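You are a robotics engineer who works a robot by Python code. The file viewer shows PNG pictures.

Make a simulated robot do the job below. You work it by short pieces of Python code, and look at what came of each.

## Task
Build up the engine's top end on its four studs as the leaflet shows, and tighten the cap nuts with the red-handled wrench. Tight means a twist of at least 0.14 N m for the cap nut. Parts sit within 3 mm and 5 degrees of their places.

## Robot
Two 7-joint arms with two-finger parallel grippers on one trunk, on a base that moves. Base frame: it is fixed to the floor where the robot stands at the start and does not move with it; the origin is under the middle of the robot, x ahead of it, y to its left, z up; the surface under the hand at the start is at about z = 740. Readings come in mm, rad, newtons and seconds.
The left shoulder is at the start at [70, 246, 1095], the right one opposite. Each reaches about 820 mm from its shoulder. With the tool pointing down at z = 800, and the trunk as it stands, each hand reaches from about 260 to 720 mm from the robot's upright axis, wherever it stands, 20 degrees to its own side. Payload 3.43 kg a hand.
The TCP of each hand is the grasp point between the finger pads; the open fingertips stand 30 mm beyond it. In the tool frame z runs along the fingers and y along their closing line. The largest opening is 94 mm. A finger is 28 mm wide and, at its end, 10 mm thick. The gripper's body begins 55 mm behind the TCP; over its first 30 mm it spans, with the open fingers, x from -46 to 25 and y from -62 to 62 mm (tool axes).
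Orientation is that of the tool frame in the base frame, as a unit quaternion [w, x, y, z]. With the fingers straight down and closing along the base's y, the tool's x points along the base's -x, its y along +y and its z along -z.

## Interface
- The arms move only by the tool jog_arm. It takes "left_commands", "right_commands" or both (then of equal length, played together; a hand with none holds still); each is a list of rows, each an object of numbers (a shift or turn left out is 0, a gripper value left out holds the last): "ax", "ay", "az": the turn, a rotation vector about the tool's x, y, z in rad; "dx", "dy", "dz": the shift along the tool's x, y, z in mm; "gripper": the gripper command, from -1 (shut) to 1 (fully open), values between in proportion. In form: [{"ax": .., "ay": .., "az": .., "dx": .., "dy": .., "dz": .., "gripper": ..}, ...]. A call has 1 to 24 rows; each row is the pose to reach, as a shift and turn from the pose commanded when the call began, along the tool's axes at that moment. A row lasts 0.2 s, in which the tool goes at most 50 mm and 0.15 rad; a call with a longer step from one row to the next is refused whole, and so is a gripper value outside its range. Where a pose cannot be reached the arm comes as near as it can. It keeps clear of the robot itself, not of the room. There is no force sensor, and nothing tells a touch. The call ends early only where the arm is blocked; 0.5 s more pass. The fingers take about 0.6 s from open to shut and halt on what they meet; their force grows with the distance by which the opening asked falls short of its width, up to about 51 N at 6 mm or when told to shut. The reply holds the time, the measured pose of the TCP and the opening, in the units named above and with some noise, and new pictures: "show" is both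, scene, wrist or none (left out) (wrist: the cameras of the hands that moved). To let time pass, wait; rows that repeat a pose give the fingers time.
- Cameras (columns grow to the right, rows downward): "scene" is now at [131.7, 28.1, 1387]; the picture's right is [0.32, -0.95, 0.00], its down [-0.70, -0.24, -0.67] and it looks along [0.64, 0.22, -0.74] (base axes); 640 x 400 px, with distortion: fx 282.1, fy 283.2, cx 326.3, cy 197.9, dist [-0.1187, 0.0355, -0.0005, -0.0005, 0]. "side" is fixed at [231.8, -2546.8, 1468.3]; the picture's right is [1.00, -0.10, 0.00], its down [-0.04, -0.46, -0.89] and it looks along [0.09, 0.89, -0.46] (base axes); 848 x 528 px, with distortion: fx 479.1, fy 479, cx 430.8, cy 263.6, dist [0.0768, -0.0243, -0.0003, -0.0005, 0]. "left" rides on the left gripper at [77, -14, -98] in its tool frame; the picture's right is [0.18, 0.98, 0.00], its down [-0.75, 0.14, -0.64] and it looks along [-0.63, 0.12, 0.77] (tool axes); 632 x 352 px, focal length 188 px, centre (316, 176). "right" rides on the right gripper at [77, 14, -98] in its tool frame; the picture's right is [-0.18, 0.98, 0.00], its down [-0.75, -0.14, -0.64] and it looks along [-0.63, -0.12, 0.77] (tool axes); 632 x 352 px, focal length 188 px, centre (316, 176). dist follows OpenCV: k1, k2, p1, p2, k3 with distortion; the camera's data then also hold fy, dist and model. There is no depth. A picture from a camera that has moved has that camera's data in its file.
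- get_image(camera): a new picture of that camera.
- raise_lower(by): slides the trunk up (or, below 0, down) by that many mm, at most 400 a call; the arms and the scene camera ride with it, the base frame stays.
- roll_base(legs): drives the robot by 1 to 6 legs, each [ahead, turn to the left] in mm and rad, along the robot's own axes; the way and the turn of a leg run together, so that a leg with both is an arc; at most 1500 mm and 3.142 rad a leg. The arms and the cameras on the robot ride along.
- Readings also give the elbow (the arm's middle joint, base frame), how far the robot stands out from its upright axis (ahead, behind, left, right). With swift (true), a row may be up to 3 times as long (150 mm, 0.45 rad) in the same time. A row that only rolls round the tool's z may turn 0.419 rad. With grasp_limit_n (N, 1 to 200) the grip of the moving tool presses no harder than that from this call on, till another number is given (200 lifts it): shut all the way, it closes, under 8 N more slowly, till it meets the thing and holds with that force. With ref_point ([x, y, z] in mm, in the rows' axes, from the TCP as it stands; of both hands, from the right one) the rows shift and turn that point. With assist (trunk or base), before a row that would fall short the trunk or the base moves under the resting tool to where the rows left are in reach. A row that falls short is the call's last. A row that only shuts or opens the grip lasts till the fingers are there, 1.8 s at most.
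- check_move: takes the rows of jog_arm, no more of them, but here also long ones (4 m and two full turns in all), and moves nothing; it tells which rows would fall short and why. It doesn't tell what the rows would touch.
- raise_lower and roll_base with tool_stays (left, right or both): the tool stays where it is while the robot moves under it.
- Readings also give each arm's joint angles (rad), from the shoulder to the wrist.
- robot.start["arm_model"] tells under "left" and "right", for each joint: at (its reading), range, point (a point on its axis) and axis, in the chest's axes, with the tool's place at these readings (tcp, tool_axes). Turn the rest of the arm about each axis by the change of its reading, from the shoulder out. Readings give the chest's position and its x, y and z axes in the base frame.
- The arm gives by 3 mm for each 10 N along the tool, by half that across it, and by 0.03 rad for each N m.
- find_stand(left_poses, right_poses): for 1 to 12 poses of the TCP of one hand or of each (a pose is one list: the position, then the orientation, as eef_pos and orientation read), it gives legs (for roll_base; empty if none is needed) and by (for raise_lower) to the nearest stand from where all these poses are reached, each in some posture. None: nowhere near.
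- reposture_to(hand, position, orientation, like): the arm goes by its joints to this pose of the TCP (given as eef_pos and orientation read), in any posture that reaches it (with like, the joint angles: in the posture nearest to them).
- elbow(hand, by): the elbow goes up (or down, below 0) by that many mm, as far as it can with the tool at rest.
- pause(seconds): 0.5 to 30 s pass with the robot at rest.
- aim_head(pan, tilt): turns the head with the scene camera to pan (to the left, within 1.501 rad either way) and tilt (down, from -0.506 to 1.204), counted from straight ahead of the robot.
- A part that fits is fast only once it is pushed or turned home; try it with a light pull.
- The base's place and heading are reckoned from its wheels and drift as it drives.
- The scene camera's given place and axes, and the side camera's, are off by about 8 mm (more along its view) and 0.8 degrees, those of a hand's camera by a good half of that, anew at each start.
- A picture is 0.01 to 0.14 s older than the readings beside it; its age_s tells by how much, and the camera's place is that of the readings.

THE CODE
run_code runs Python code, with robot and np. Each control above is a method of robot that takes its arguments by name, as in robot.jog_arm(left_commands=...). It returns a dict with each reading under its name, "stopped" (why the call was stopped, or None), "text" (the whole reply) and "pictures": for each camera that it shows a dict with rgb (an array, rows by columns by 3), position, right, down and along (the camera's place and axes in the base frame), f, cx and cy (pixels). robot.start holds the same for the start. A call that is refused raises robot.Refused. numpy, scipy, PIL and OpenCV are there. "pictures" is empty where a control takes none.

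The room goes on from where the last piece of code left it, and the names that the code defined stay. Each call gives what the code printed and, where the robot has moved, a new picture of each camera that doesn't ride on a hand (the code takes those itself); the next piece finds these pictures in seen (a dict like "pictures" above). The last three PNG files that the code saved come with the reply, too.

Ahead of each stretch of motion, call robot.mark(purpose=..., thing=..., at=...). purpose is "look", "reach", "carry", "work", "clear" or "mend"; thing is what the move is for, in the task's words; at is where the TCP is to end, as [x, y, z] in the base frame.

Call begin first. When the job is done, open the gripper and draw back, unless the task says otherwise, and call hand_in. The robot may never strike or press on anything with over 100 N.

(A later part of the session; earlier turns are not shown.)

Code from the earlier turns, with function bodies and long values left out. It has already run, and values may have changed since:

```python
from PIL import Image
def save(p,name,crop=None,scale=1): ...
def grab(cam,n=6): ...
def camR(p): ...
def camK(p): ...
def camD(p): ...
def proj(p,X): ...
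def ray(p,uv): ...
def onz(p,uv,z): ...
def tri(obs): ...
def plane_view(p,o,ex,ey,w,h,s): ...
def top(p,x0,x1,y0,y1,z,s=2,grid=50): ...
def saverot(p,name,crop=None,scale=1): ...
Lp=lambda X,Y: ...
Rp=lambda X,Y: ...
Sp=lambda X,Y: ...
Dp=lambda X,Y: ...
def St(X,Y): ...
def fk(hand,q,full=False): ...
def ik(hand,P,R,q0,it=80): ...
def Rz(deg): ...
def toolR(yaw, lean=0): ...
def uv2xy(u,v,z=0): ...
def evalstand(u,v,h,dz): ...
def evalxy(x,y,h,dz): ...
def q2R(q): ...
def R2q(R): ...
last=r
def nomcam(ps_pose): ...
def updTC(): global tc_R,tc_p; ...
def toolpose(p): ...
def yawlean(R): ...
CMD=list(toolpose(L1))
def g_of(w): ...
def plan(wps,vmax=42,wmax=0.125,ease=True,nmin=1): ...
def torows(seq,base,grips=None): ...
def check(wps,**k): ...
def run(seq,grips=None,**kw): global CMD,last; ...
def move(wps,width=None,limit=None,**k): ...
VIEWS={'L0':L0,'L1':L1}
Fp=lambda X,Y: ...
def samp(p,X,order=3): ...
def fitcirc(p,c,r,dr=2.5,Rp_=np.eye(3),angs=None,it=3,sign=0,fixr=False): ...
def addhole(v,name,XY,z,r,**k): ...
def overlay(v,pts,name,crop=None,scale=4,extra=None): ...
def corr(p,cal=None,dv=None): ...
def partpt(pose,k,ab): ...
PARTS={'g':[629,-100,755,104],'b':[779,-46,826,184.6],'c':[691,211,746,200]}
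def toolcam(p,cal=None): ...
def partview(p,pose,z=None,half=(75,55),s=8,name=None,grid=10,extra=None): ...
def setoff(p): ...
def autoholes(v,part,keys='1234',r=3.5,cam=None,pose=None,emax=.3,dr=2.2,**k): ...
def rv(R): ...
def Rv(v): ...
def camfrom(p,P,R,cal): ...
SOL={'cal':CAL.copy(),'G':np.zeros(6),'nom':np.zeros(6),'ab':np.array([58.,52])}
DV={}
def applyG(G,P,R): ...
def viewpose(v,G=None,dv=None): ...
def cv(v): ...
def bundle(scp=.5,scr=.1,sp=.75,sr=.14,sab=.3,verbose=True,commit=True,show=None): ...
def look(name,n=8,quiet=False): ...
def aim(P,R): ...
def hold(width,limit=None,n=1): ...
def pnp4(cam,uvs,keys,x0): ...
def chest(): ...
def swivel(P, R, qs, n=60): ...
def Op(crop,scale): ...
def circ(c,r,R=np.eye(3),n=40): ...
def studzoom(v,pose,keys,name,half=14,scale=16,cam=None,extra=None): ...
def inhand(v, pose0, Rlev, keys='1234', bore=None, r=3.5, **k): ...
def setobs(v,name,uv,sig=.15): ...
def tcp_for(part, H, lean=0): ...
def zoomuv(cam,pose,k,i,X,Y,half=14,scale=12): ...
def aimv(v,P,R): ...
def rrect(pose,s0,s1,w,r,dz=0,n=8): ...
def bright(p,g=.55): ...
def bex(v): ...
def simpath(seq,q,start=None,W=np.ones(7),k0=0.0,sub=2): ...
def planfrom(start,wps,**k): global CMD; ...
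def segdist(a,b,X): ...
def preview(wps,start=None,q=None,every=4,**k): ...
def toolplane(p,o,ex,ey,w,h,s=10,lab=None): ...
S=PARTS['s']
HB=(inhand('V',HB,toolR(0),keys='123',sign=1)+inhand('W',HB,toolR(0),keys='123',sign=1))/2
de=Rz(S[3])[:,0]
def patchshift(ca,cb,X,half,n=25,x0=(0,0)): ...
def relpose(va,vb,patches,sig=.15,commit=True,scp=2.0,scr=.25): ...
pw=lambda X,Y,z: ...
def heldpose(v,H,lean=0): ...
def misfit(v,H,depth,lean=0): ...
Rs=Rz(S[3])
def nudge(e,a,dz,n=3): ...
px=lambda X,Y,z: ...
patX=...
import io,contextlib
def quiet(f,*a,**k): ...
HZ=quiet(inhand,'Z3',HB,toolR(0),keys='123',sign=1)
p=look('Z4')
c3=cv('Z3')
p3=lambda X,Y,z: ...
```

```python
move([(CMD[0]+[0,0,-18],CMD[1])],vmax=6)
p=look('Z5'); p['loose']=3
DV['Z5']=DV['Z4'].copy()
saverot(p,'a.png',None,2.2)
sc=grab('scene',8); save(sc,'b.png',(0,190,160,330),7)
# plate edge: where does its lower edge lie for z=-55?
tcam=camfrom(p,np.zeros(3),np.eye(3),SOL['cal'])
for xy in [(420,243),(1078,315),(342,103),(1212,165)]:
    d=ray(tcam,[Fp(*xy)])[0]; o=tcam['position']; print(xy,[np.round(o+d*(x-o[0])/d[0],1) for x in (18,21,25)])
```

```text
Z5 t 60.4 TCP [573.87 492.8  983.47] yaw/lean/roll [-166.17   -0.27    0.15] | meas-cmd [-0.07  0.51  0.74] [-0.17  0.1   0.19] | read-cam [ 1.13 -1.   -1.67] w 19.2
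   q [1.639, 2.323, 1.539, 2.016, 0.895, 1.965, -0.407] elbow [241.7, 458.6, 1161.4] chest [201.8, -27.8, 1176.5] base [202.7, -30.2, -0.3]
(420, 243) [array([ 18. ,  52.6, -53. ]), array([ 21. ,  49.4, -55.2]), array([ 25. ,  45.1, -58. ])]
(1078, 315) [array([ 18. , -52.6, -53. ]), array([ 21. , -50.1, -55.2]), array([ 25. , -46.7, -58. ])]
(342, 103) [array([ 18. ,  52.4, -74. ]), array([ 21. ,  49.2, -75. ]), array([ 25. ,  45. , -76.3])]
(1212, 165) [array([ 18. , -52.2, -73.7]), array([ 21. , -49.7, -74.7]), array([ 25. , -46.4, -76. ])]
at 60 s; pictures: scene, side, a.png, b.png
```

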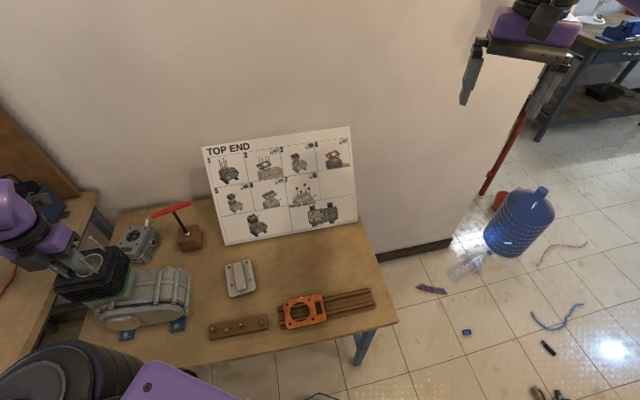

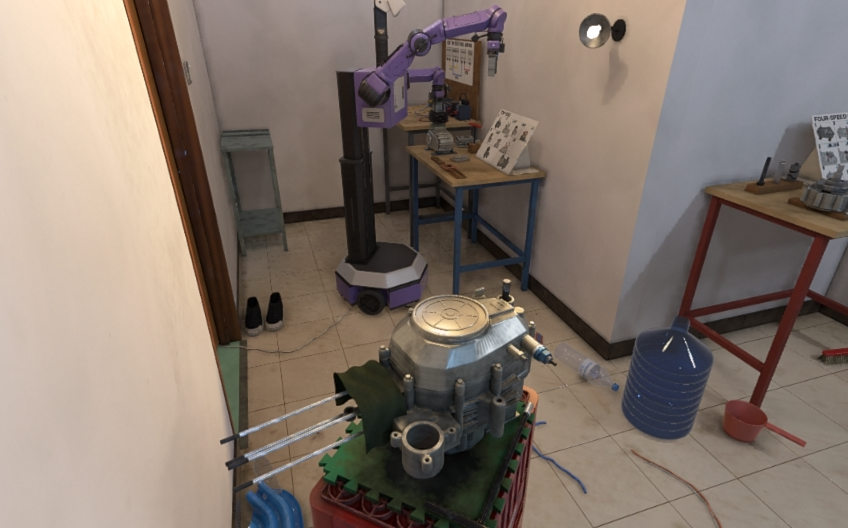

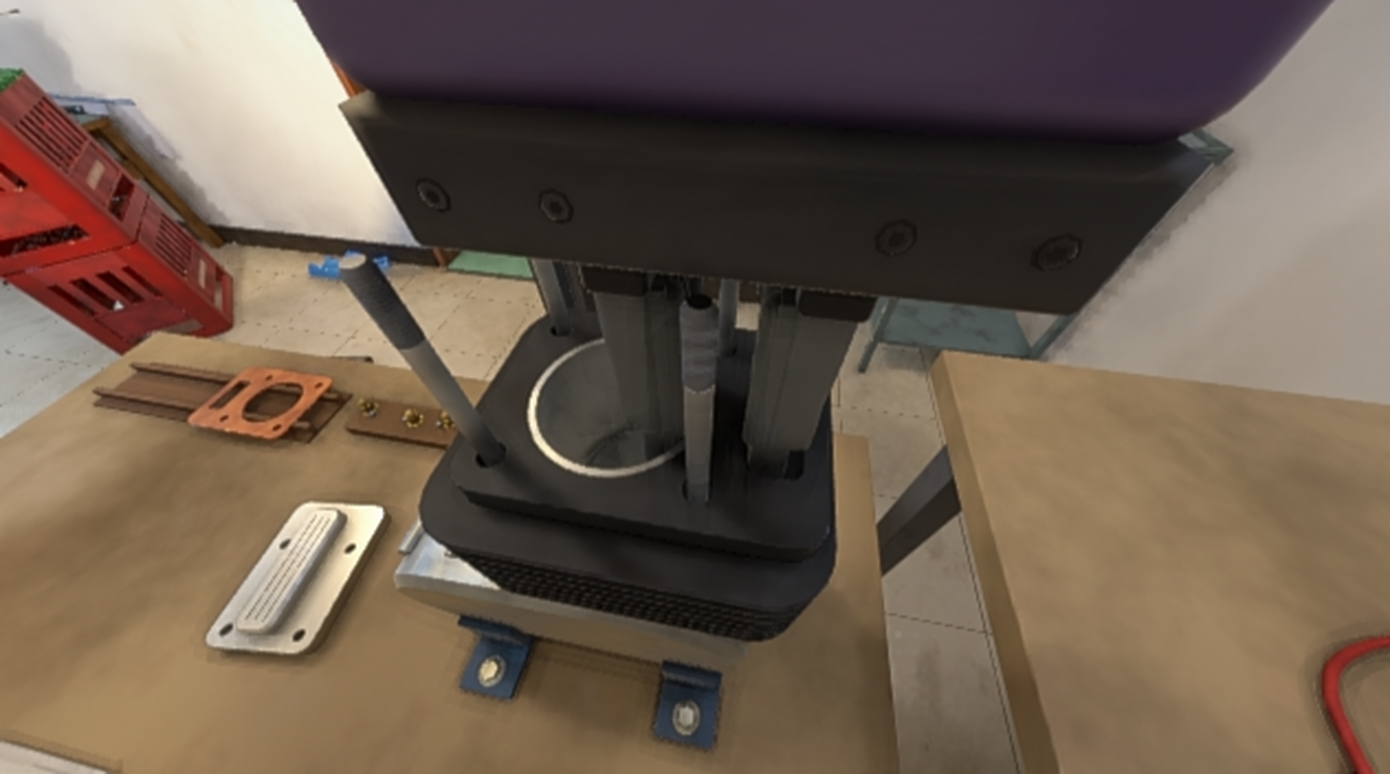

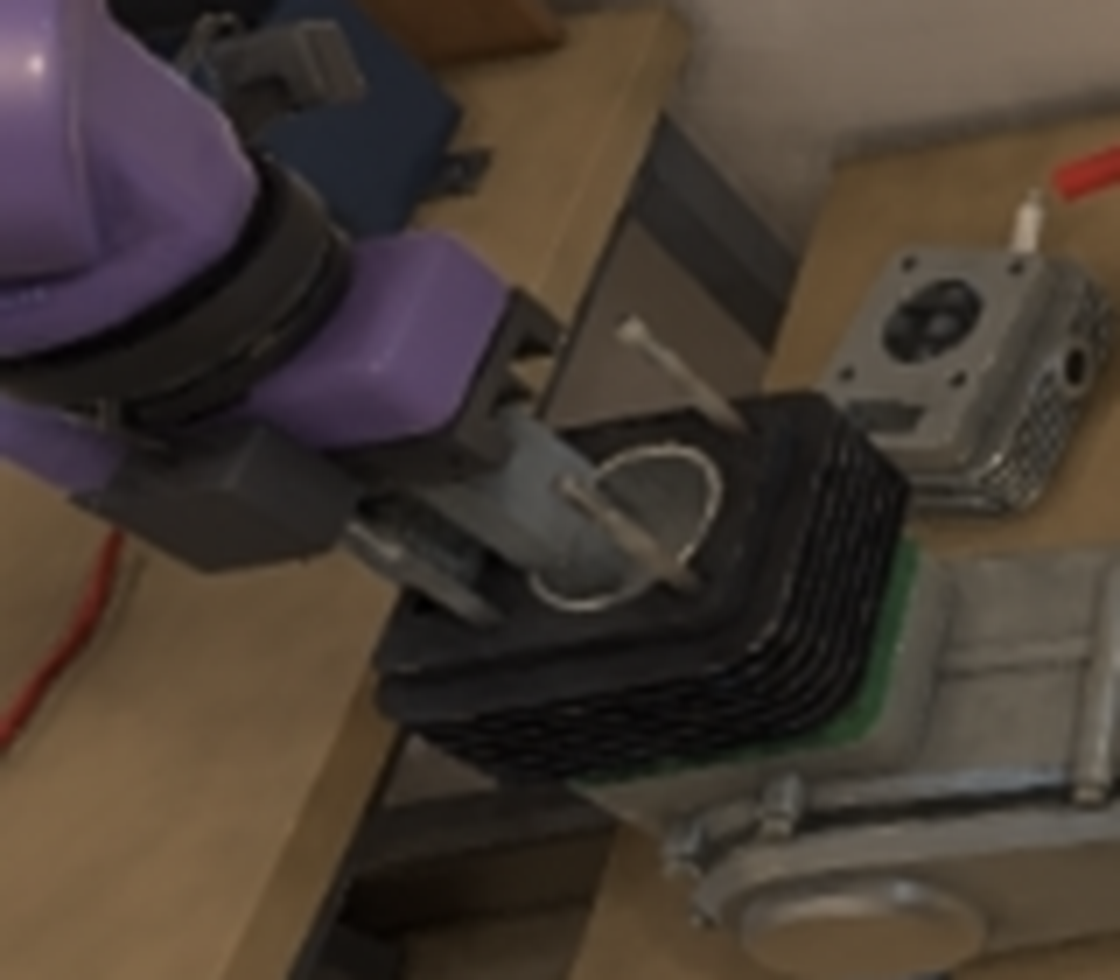

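```python
def tipz(v,xy):
    p=VIEWS[v]; cam=camfrom(p,np.zeros(3),toolR(0),SOL['cal']); h=partpt(HB,'1',[58,52]); d=ray(cam,[Fp(*xy)])[0]; o=cam['position']
    t=((h-o)[:2]@d[:2])/(d[:2]@d[:2]); X=o+t*d; print(v,'tip',X,'hole',h,'stands out %.1f'%(X[2]-h[2])); return X
tipz('Z3',(449,389)); tipz('Z4',(408,342)); tipz('Z5',(353,260))
move([(CMD[0]+[0,0,-6],CMD[1])],vmax=3)
p=look('Z6'); p['loose']=3
saverot(p,'a.png',None,2.2)
```

```text
Z3 tip [-25.38  58.88  20.33] hole [-26.28  59.55  -7.71] stands out 28.0
Z4 tip [-26.21  59.49  35.72] hole [-26.28  59.55  -7.71] stands out 43.4
Z5 tip [-25.68  59.11  53.84] hole [-26.28  59.55  -7.71] stands out 61.5
Z6 t 61.3 TCP [574.76 493.08 979.91] yaw/lean/roll [-166.24   -0.17    0.06] | meas-cmd [0.82 0.78 3.18] [-0.06  0.02  0.13] | read-cam [ 1.14 -1.08  0.59] w 19.2
   q [1.642, 2.321, 1.527, 2.011, 0.894, 1.957, -0.407] elbow [242.6, 456.8, 1165.1] chest [200.4, -28.9, 1176.3] base [202.7, -30.2, -0.3]
at 61 s; pictures: scene, side, a.png
```

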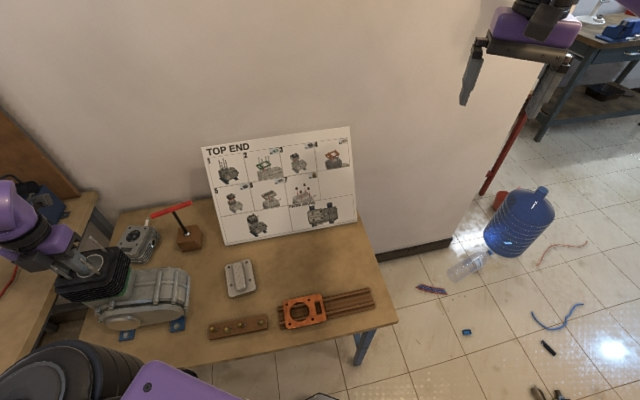

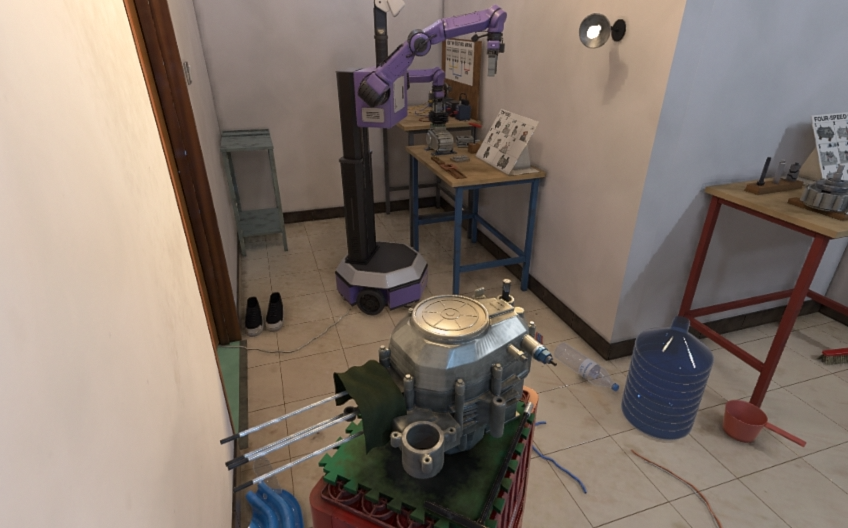

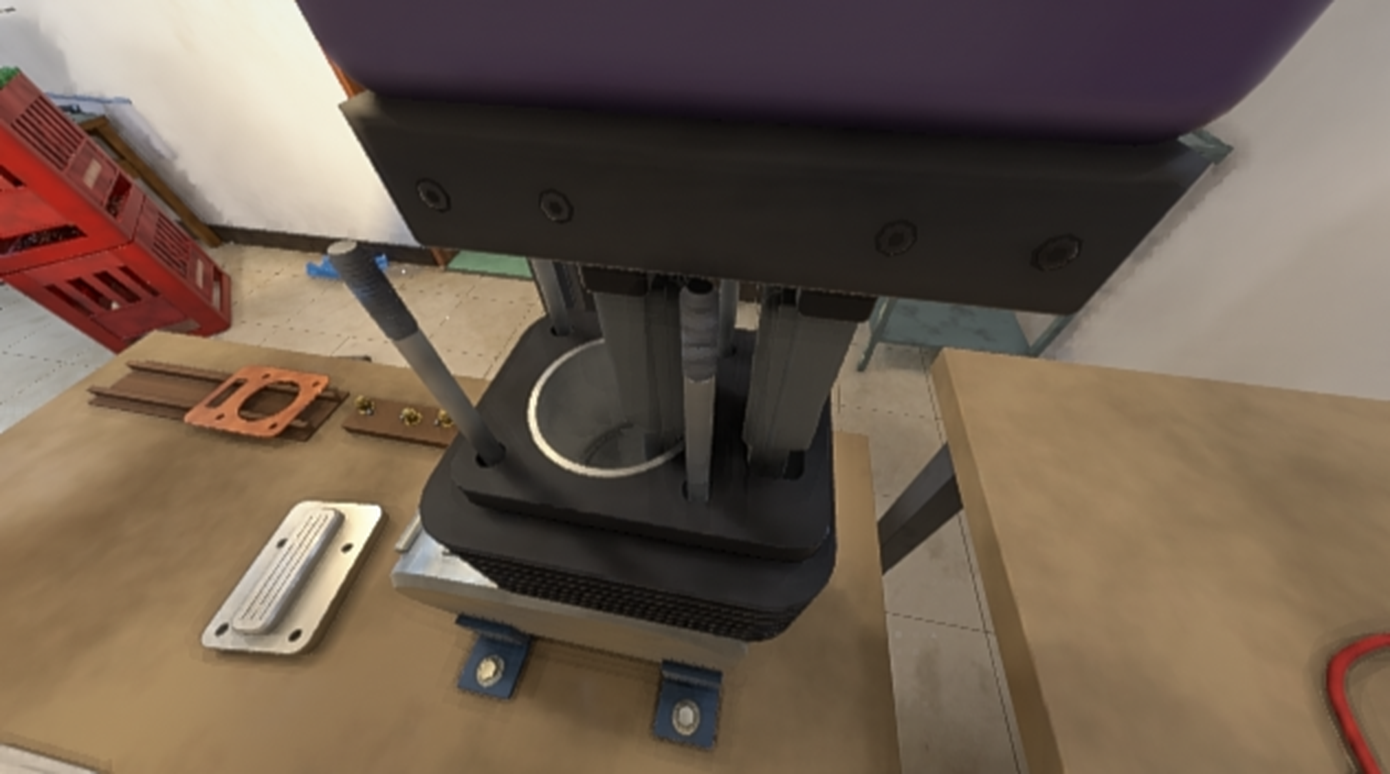

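```python
tipz('Z6',(342,247))
hold(0,limit=3,n=3)
p=look('Z7'); p['loose']=3
saverot(p,'a.png',None,2.2)
```

```text
Z6 tip [-25.83  59.22  56.27] hole [-26.28  59.55  -7.71] stands out 64.0
Z7 t 62.9 TCP [573.58 492.26 979.19] yaw/lean/roll [-166.25    0.05   -0.04] | meas-cmd [-0.36 -0.04  2.46] [ 0.09 -0.17  0.11] | read-cam [ 2.02 -0.56  1.21] w 20.1
   q [1.644, 2.323, 1.527, 2.016, 0.892, 1.955, -0.403] elbow [242.0, 457.0, 1162.8] chest [199.9, -28.4, 1176.0] base [202.7, -30.2, -0.3]
at 63 s; pictures: scene, side, a.png
```

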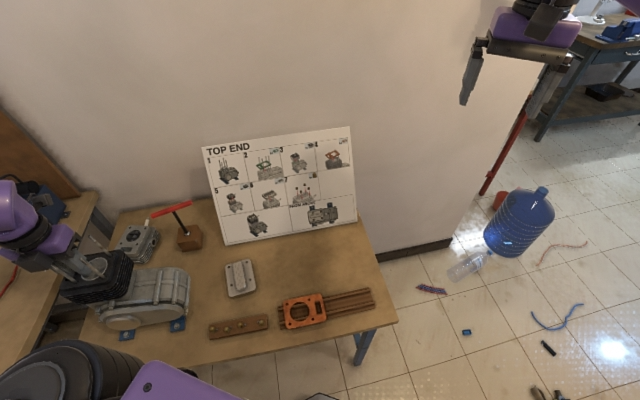

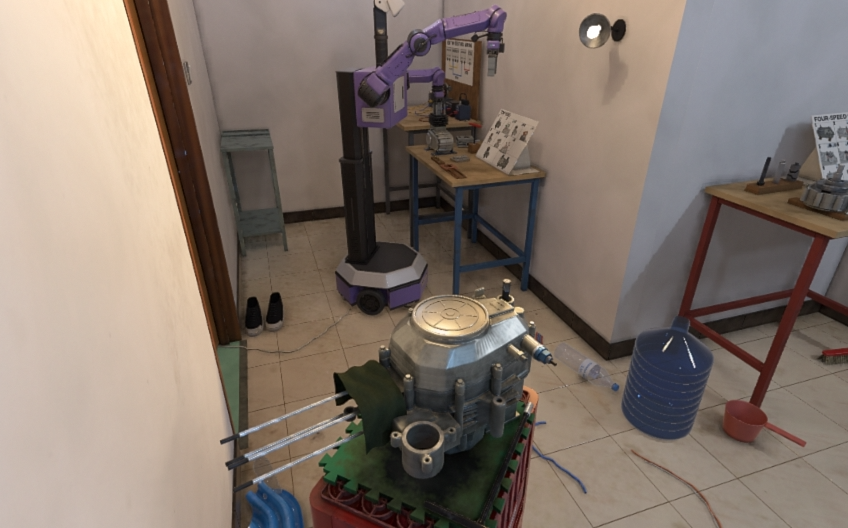

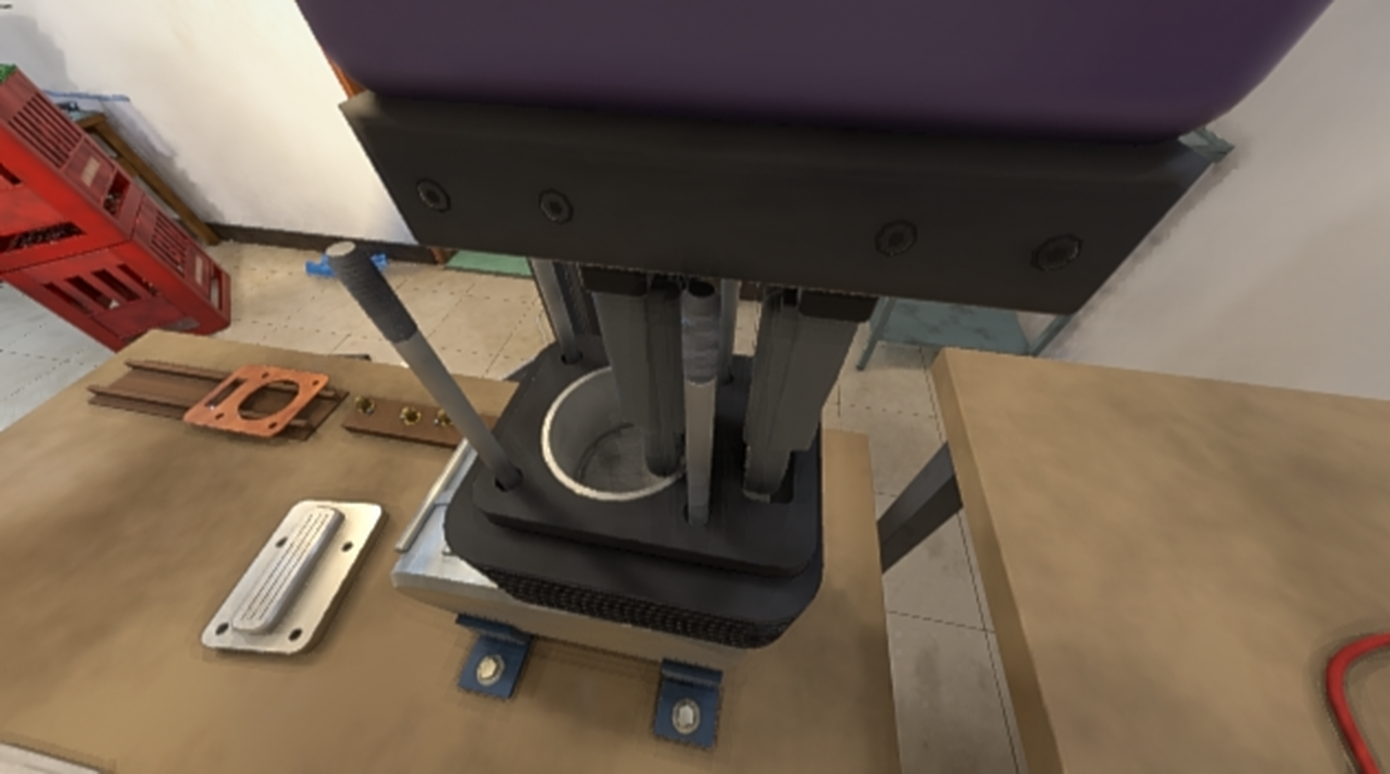

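```python
robot.mark(purpose='clear',thing='cylinder barrel',at=(CMD[0]+[0,0,120]).tolist())
P=CMD[0].copy(); R=CMD[1].copy()
seq=[(P+[0,0,3],R),(P+[0,0,10],R),(P+[0,0,30],R),(P+[0,0,65],R),(P+[0,0,100],R),(P+[0,0,118],R)]
run(seq,[g_of(25)]*6,grasp_limit_n=25)
p=look('AA')
saverot(p,'a.png',(180,0,460,200),4.8)
cam=cv('AA')
def ringfit(cam,pose,zs,r=27.4,dr=1.5):
    for z in zs:
        c,r_,e=fitcirc(cam,[pose[0],pose[1],z],r,dr=dr,sign=-1); print(z,c-np.r_[pose[:2],0],'r %.2f e %.2f'%(r_,e))
ringfit(cv('N'),PARTS['b'],[PARTS['b'][2]])
ringfit(cam,S,[956,958,960,962])
studzoom('AA',S,'1234','b.png',half=14,scale=12)
```

```text
AA t 65.3 TCP [ 572.74  492.72 1092.76] yaw/lean/roll [-166.22    0.      0.01] | meas-cmd [-1.2   0.42 -1.97] [ 0.03 -0.13  0.14] | read-cam [ 2.56 -1.42  2.14] w 25.1
   q [1.442, 2.293, 1.937, 1.948, 0.953, 2.239, -0.571] elbow [249.7, 459.1, 1207.5] chest [201.7, -29.6, 1173.8] base [202.7, -30.2, -0.3]
824.9549113593541 [ -0.14   0.05 824.95] r 27.26 e 0.11
956 [ -0.95   0.2  956.  ] r 27.62 e 0.11
958 [ -0.4    0.66 958.  ] r 27.38 e 0.11
960 [  0.16   1.12 960.  ] r 27.14 e 0.11
962 [  0.72   1.59 962.  ] r 26.90 e 0.11
at 65 s; pictures: scene, side, a.png, b.png
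```

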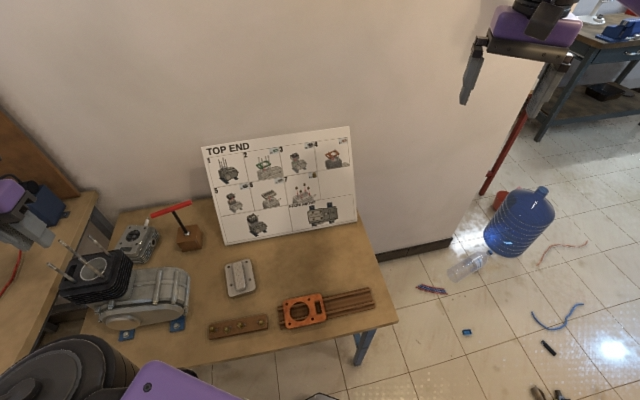

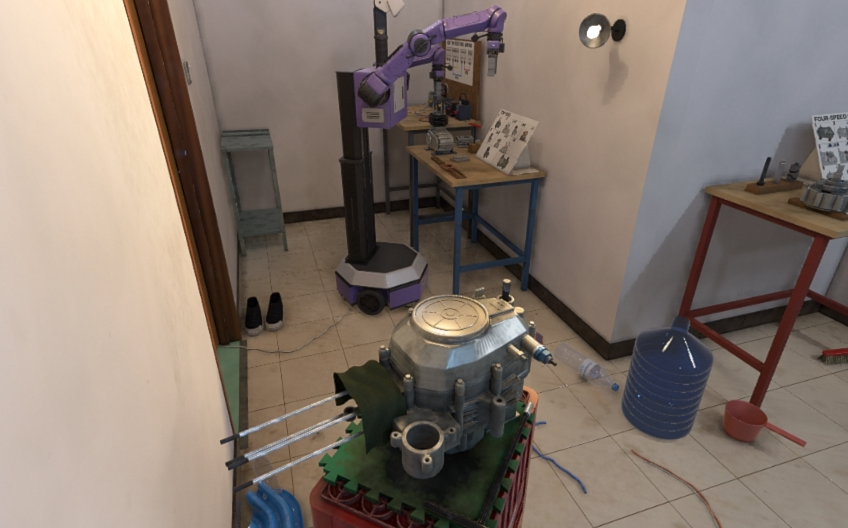

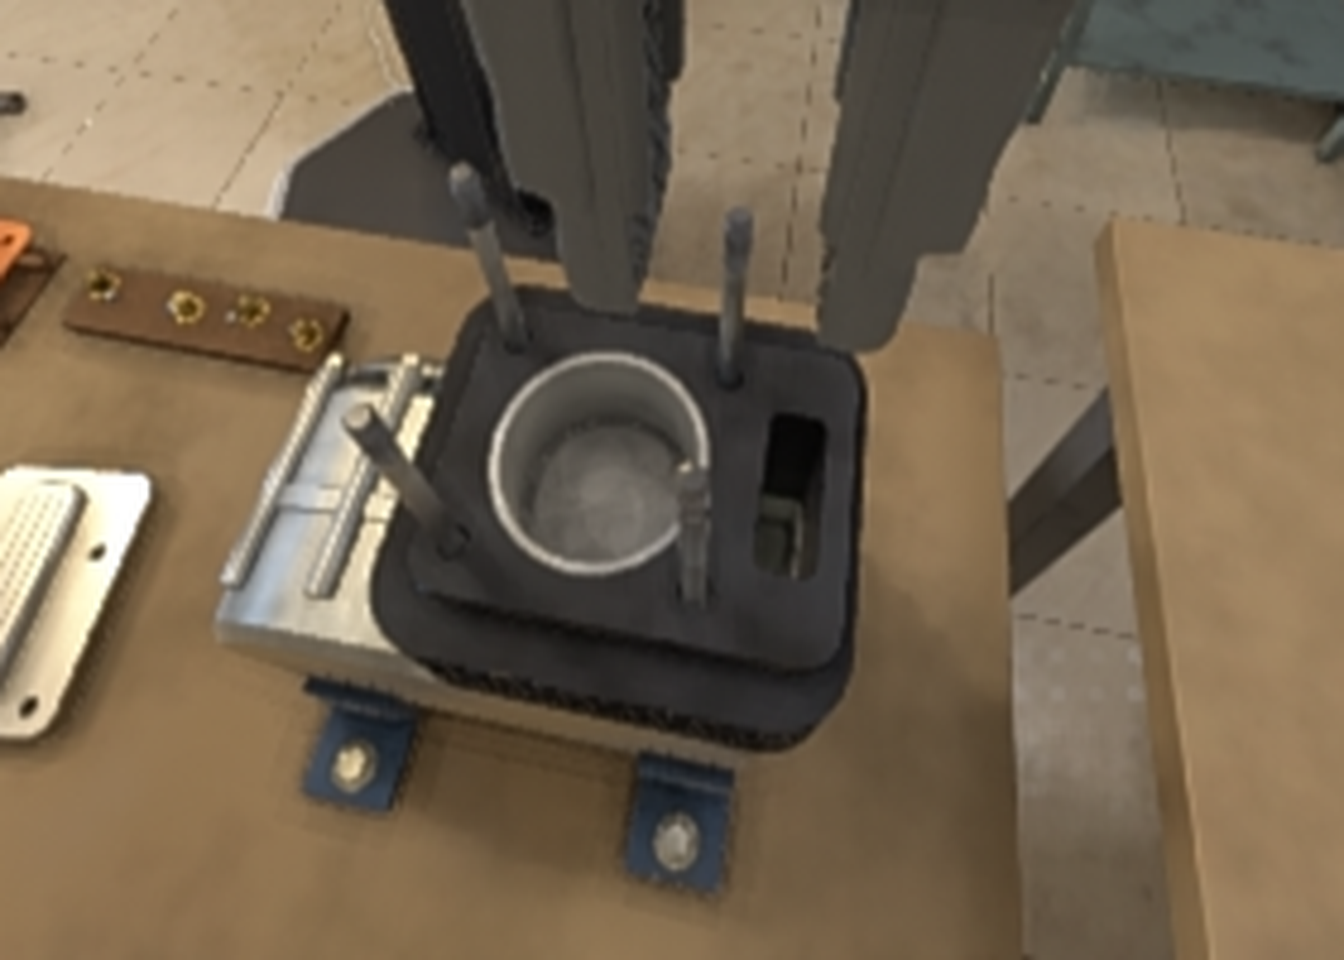

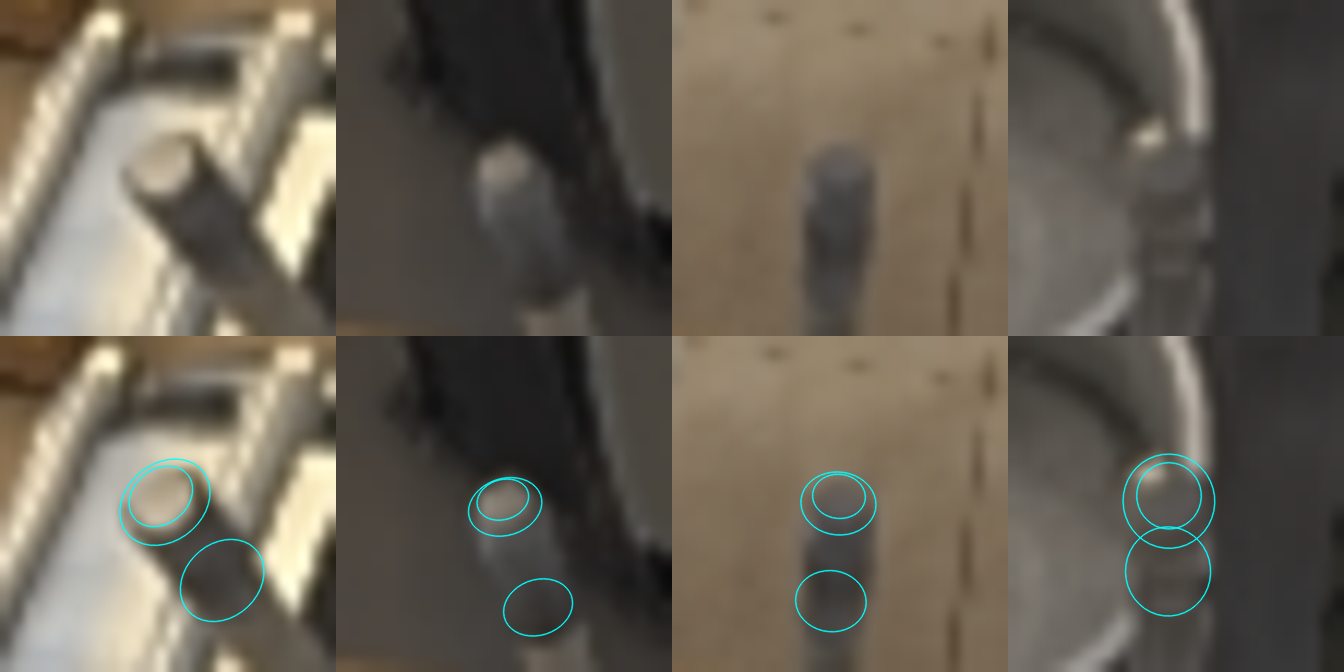

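```python
h=PARTS['h']
def crop_around(v,X,half,scale,ex=None,g=.8):
    cam=cv(v); uv=np.round(proj(cam,X)[0]).astype(int); crop=(uv[0]-half,uv[1]-half,uv[0]+half,uv[1]+half)
    return overlay(bright(VIEWS[v],g),[],None,crop,scale,[proj(cam,e) for e in ex] if ex else None)
ex=[rrect(h,-39,63,37,10),rrect(h,-39,63,37,10,-15)]
Image.fromarray(np.vstack([np.hstack([crop_around(v,h[:3]+[-10,0,-20],50,6.5,e_) for v in ('A','M')]) for e_ in (None,ex)])).save('a.png')
partview(cv('M'),h,half=(85,65),s=7,name='b.png')
PARTS['o'],f=pnp4(cv('X'),[Fp(388,454),Fp(366,497),Fp(318,490),Fp(342,449)],'2143',[594,30,756,284]); print(PARTS['o'],f)
PARTS['o']=np.array([595,32,756.6,283.9])
partview(cv('Q'),PARTS['o'],name='c.png');
```

```text
[ 525.31 -561.86  200.49  384.15] [  9.03  -3.95   7.53  15.55  -9.08   3.68  -6.95 -14.91]
at 65 s; pictures: a.png, b.png, c.png
```

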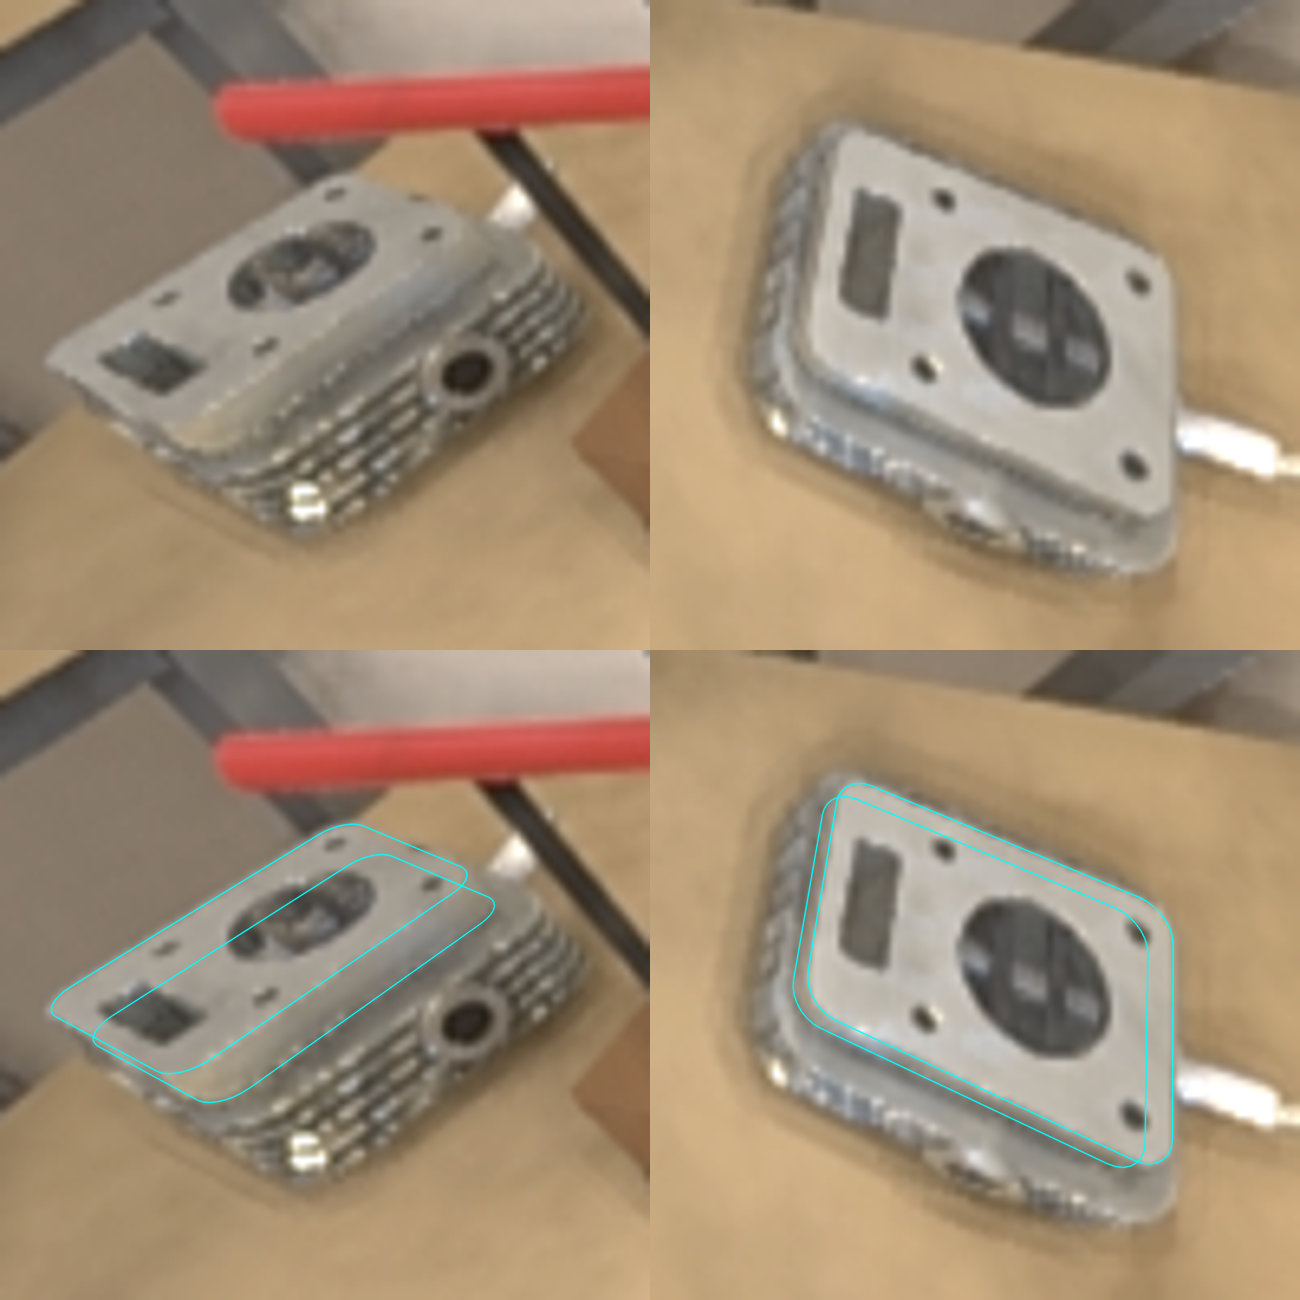

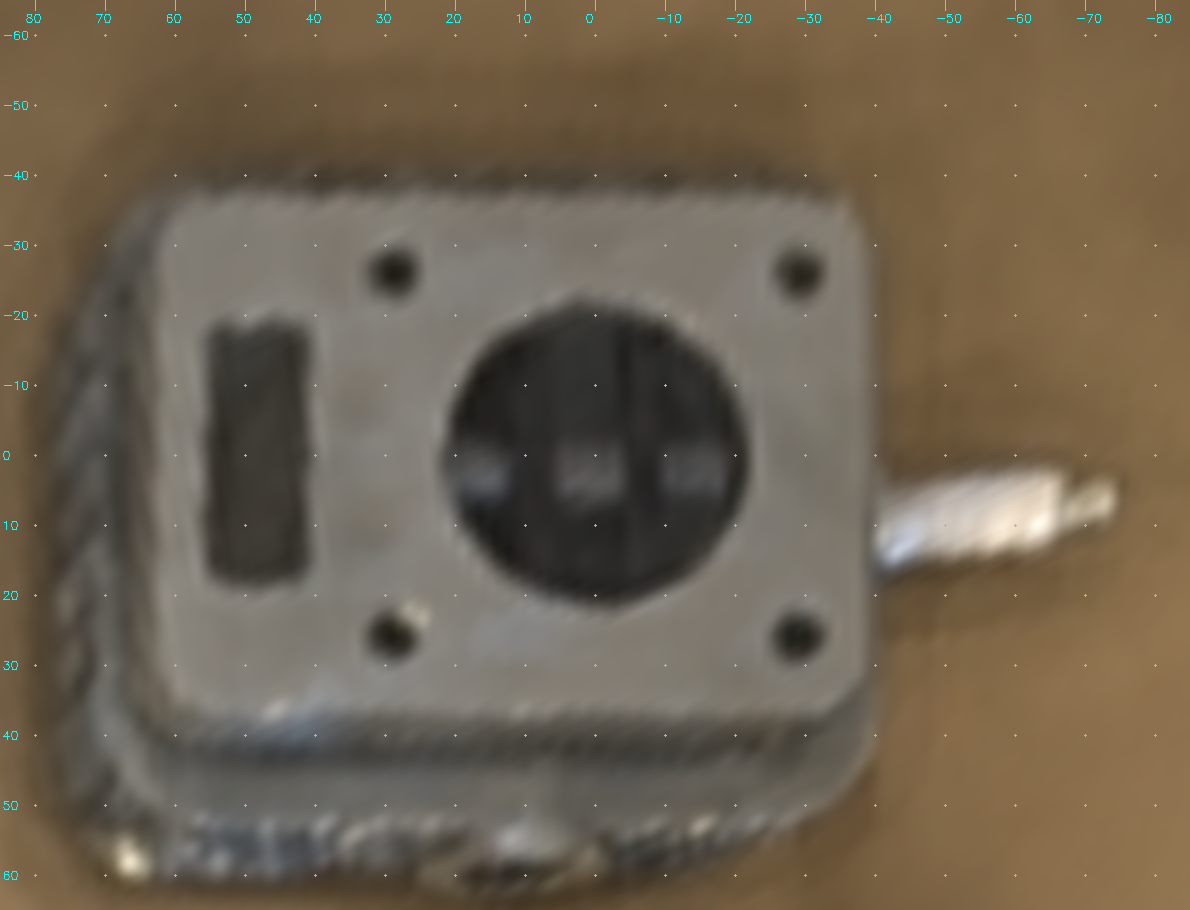

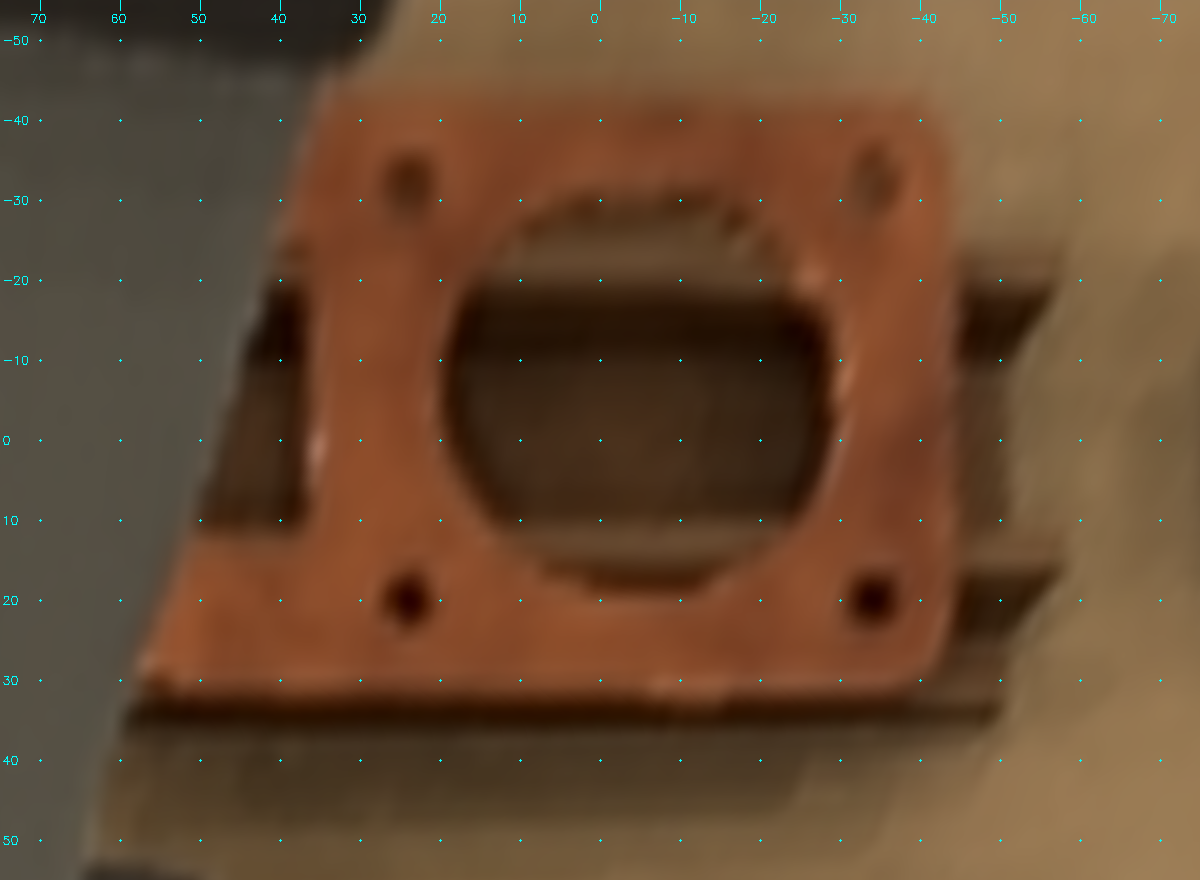

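```python
PARTS['o']=np.array([587.8,35.4,756.6,283.9]); og=PARTS['o']; do=Rz(og[3])[:,0]
Po=og[:3]+do*8+[0,0,22]
for nm,y0,y1 in (('A',283.9,103.9),('B',103.9,283.9)):
    print(nm)
    w=[([620,330,1095],toolR(193.8+(y0-193.8)*.3)),([615,120,960],toolR(193.8+(y0-193.8)*.75)),(Po+[0,0,55],toolR(y0))]
    e1,q1=preview(w,every=5)
    w=[(Po,toolR(y0)),(Po+[0,0,70],toolR(y0)),([620,130,980],toolR(y0+(y1-y0)*.35)),([625,300,1085],toolR(y0+(y1-y0)*.7)),(S[:3]+de*8+[0,0,55],toolR(y1)),(S[:3]+de*8+[0,0,-50],toolR(y1))]
    preview(w,e1,q1,every=5)
```

```text
A
rows 15 min arm-axis to studs 107 min margin 0.06 max err 0.0 max dq 0.32
    4 [ 620.  313. 1094.] [1.65 1.95 1.87 2.25 0.88 2.4  0.49] [ 347.  476. 1176.] 210
    9 [616. 137. 977.] [1.66 1.49 1.45 2.42 0.96 1.88 1.98] [ 476.  443. 1175.] 151
    14 [590.  28. 834.] [1.25 0.99 1.4  2.23 0.68 1.6  2.94] [ 572.  351. 1112.] 107
rows 36 min arm-axis to studs 89 min margin 0.06 max err 0.0 max dq 0.20
    4 [591.  30. 871.] [1.15 1.04 1.61 2.29 0.65 1.78 2.7 ] [ 562.  362. 1104.] 94
    9 [609.  77. 939.] [1.35 1.25 1.64 2.37 0.84 1.84 1.99] [ 532.  403. 1150.] 120
    14 [621. 145. 993.] [1.5  1.51 1.68 2.41 0.96 1.95 1.16] [ 472.  445. 1173.] 153
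    19 [ 624.  227. 1058.] [1.58 1.76 1.82 2.36 0.99 2.19 0.2 ] [ 402.  470. 1181.] 187
    24 [ 623.  321. 1086.] [ 1.5   1.98  1.96  2.23  0.98  2.27 -0.74] [ 337.  476. 1192.] 215
    29 [ 590.  442. 1091.] [ 1.38  2.26  1.99  2.06  1.05  2.17 -1.66] [ 261.  462. 1217.] 236
    34 [ 581.  469. 1008.] [ 1.48  2.31  1.68  2.07  1.03  1.92 -1.89] [ 245.  459. 1194.] 162
    35 [581. 469. 987.] [ 1.5   2.31  1.61  2.07  1.01  1.86 -1.86] [ 245.  460. 1187.] 142
B
rows 15 min arm-axis to studs 92 min margin 0.09 max err 0.0 max dq 0.12
    4 [ 620.  313. 1094.] [ 1.46  1.97  2.02  2.25  1.    2.28 -0.5 ] [ 339.  475. 1196.] 222
    9 [616. 137. 977.] [ 1.35  1.49  1.77  2.42  0.93  1.91 -0.25] [ 476.  443. 1168.] 145
    14 [590.  28. 834.] [ 1.13  1.    1.52  2.23  0.62  1.67 -0.26] [ 564.  355. 1095.] 93
rows 36 min arm-axis to studs 89 min margin 0.11 max err 0.0 max dq 0.17
    4 [591.  30. 871.] [ 1.18  1.04  1.58  2.29  0.67  1.76 -0.17] [ 563.  361. 1109.] 98
    9 [609.  77. 939.] [1.24 1.24 1.75 2.37 0.8  1.89 0.16] [ 530.  403. 1139.] 111
    14 [621. 145. 993.] [1.3  1.5  1.88 2.41 0.94 1.97 0.44] [ 472.  445. 1170.] 150
    19 [ 624.  227. 1058.] [1.4  1.77 1.99 2.36 1.04 2.14 0.61] [ 399.  470. 1191.] 194
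    24 [ 623.  321. 1086.] [1.44 1.99 2.01 2.23 1.02 2.23 0.76] [ 335.  475. 1199.] 219
    29 [ 590.  442. 1091.] [1.46 2.24 1.95 2.06 0.97 2.24 0.88] [ 264.  464. 1203.] 231
    34 [ 581.  469. 1008.] [1.63 2.3  1.62 2.07 0.89 2.05 1.18] [ 247.  460. 1165.] 158
    35 [581. 469. 987.] [1.65 2.31 1.54 2.07 0.88 1.99 1.21] [ 246.  460. 1158.] 139
at 65 s; pictures: none, as the robot has not moved
```

```python
o=swivel(CMD[0],CMD[1],last['left_joint angles'])
y0,y1=103.9,283.9
wO=[([620,330,1095],toolR(193.8+(y0-193.8)*.3)),([615,120,960],toolR(193.8+(y0-193.8)*.75)),(Po+[0,0,55],toolR(y0))]
wO2=[(Po,toolR(y0)),(Po+[0,0,70],toolR(y0)),([630,130,980],toolR(y0+(y1-y0)*.35)),([630,300,1085],toolR(y0+(y1-y0)*.7)),(S[:3]+de*8+[0,0,55],toolR(y1)),(S[:3]+de*8+[0,0,-50],toolR(y1))]
for a in o:
    if 1250<a[1][2]<1350:
        print(a[0],a[1]); e1,q1=preview(wO,q=a[0],every=50); preview(wO2,e1,q1,every=9)
```

```text
[ 0.79  2.53  2.08  1.95  1.67  1.62 -0.43] [ 254.43  407.14 1340.8 ]
rows 15 min arm-axis to studs 68 min margin 0.07 max err 0.0 max dq 0.17
    14 [590.  28. 834.] [ 0.77  0.97  1.89  2.23  0.42  1.88 -0.44] [ 538.  358. 1047.] 74
rows 36 min arm-axis to studs 69 min margin 0.14 max err 0.0 max dq 0.17
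    8 [611.  64. 928.] [ 0.83  1.12  2.14  2.34  0.56  2.09 -0.07] [ 530.  388. 1085.] 71
    17 [ 630.  192. 1033.] [1.04 1.67 2.26 2.37 1.05 2.02 0.57] [ 432.  461. 1193.] 181
    26 [ 616.  371. 1089.] [1.24 2.15 2.11 2.16 1.16 2.08 0.88] [ 297.  467. 1232.] 235
    35 [581. 469. 987.] [1.48 2.31 1.62 2.07 1.03 1.84 1.29] [ 245.  459. 1192.] 142
[ 0.95  2.46  2.07  1.95  1.48  1.77 -0.43] [ 245.81  426.28 1305.91]
rows 15 min arm-axis to studs 70 min margin 0.09 max err 0.0 max dq 0.15
    14 [590.  28. 834.] [ 0.8   0.98  1.86  2.23  0.44  1.86 -0.42] [ 540.  359. 1051.] 74
rows 36 min arm-axis to studs 71 min margin 0.14 max err 0.0 max dq 0.17
    8 [611.  64. 928.] [ 0.86  1.13  2.11  2.34  0.58  2.07 -0.05] [ 531.  389. 1090.] 73
    17 [ 630.  192. 1033.] [1.04 1.67 2.26 2.37 1.05 2.02 0.57] [ 432.  461. 1192.] 181
    26 [ 616.  371. 1089.] [1.24 2.15 2.11 2.16 1.16 2.08 0.88] [ 297.  467. 1232.] 235
    35 [581. 469. 987.] [1.48 2.31 1.62 2.07 1.03 1.84 1.29] [ 245.  459. 1191.] 142
[ 1.12  2.4   2.04  1.95  1.3   1.93 -0.46] [ 242.77  441.22 1270.91]
rows 15 min arm-axis to studs 71 min margin 0.09 max err 0.0 max dq 0.14
    14 [590.  28. 834.] [ 0.84  0.99  1.82  2.23  0.46  1.84 -0.4 ] [ 543.  359. 1056.] 74
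rows 36 min arm-axis to studs 73 min margin 0.14 max err 0.0 max dq 0.17
    8 [611.  64. 928.] [ 0.9   1.14  2.07  2.34  0.61  2.05 -0.03] [ 532.  390. 1095.] 76
    17 [ 630.  192. 1033.] [1.05 1.67 2.26 2.37 1.05 2.03 0.57] [ 432.  461. 1192.] 181
    26 [ 616.  371. 1089.] [1.24 2.15 2.11 2.16 1.16 2.08 0.88] [ 297.  467. 1232.] 235
    35 [581. 469. 987.] [1.48 2.31 1.62 2.07 1.03 1.84 1.29] [ 245.  459. 1191.] 142
at 65 s; pictures: none, as the robot has not moved
```

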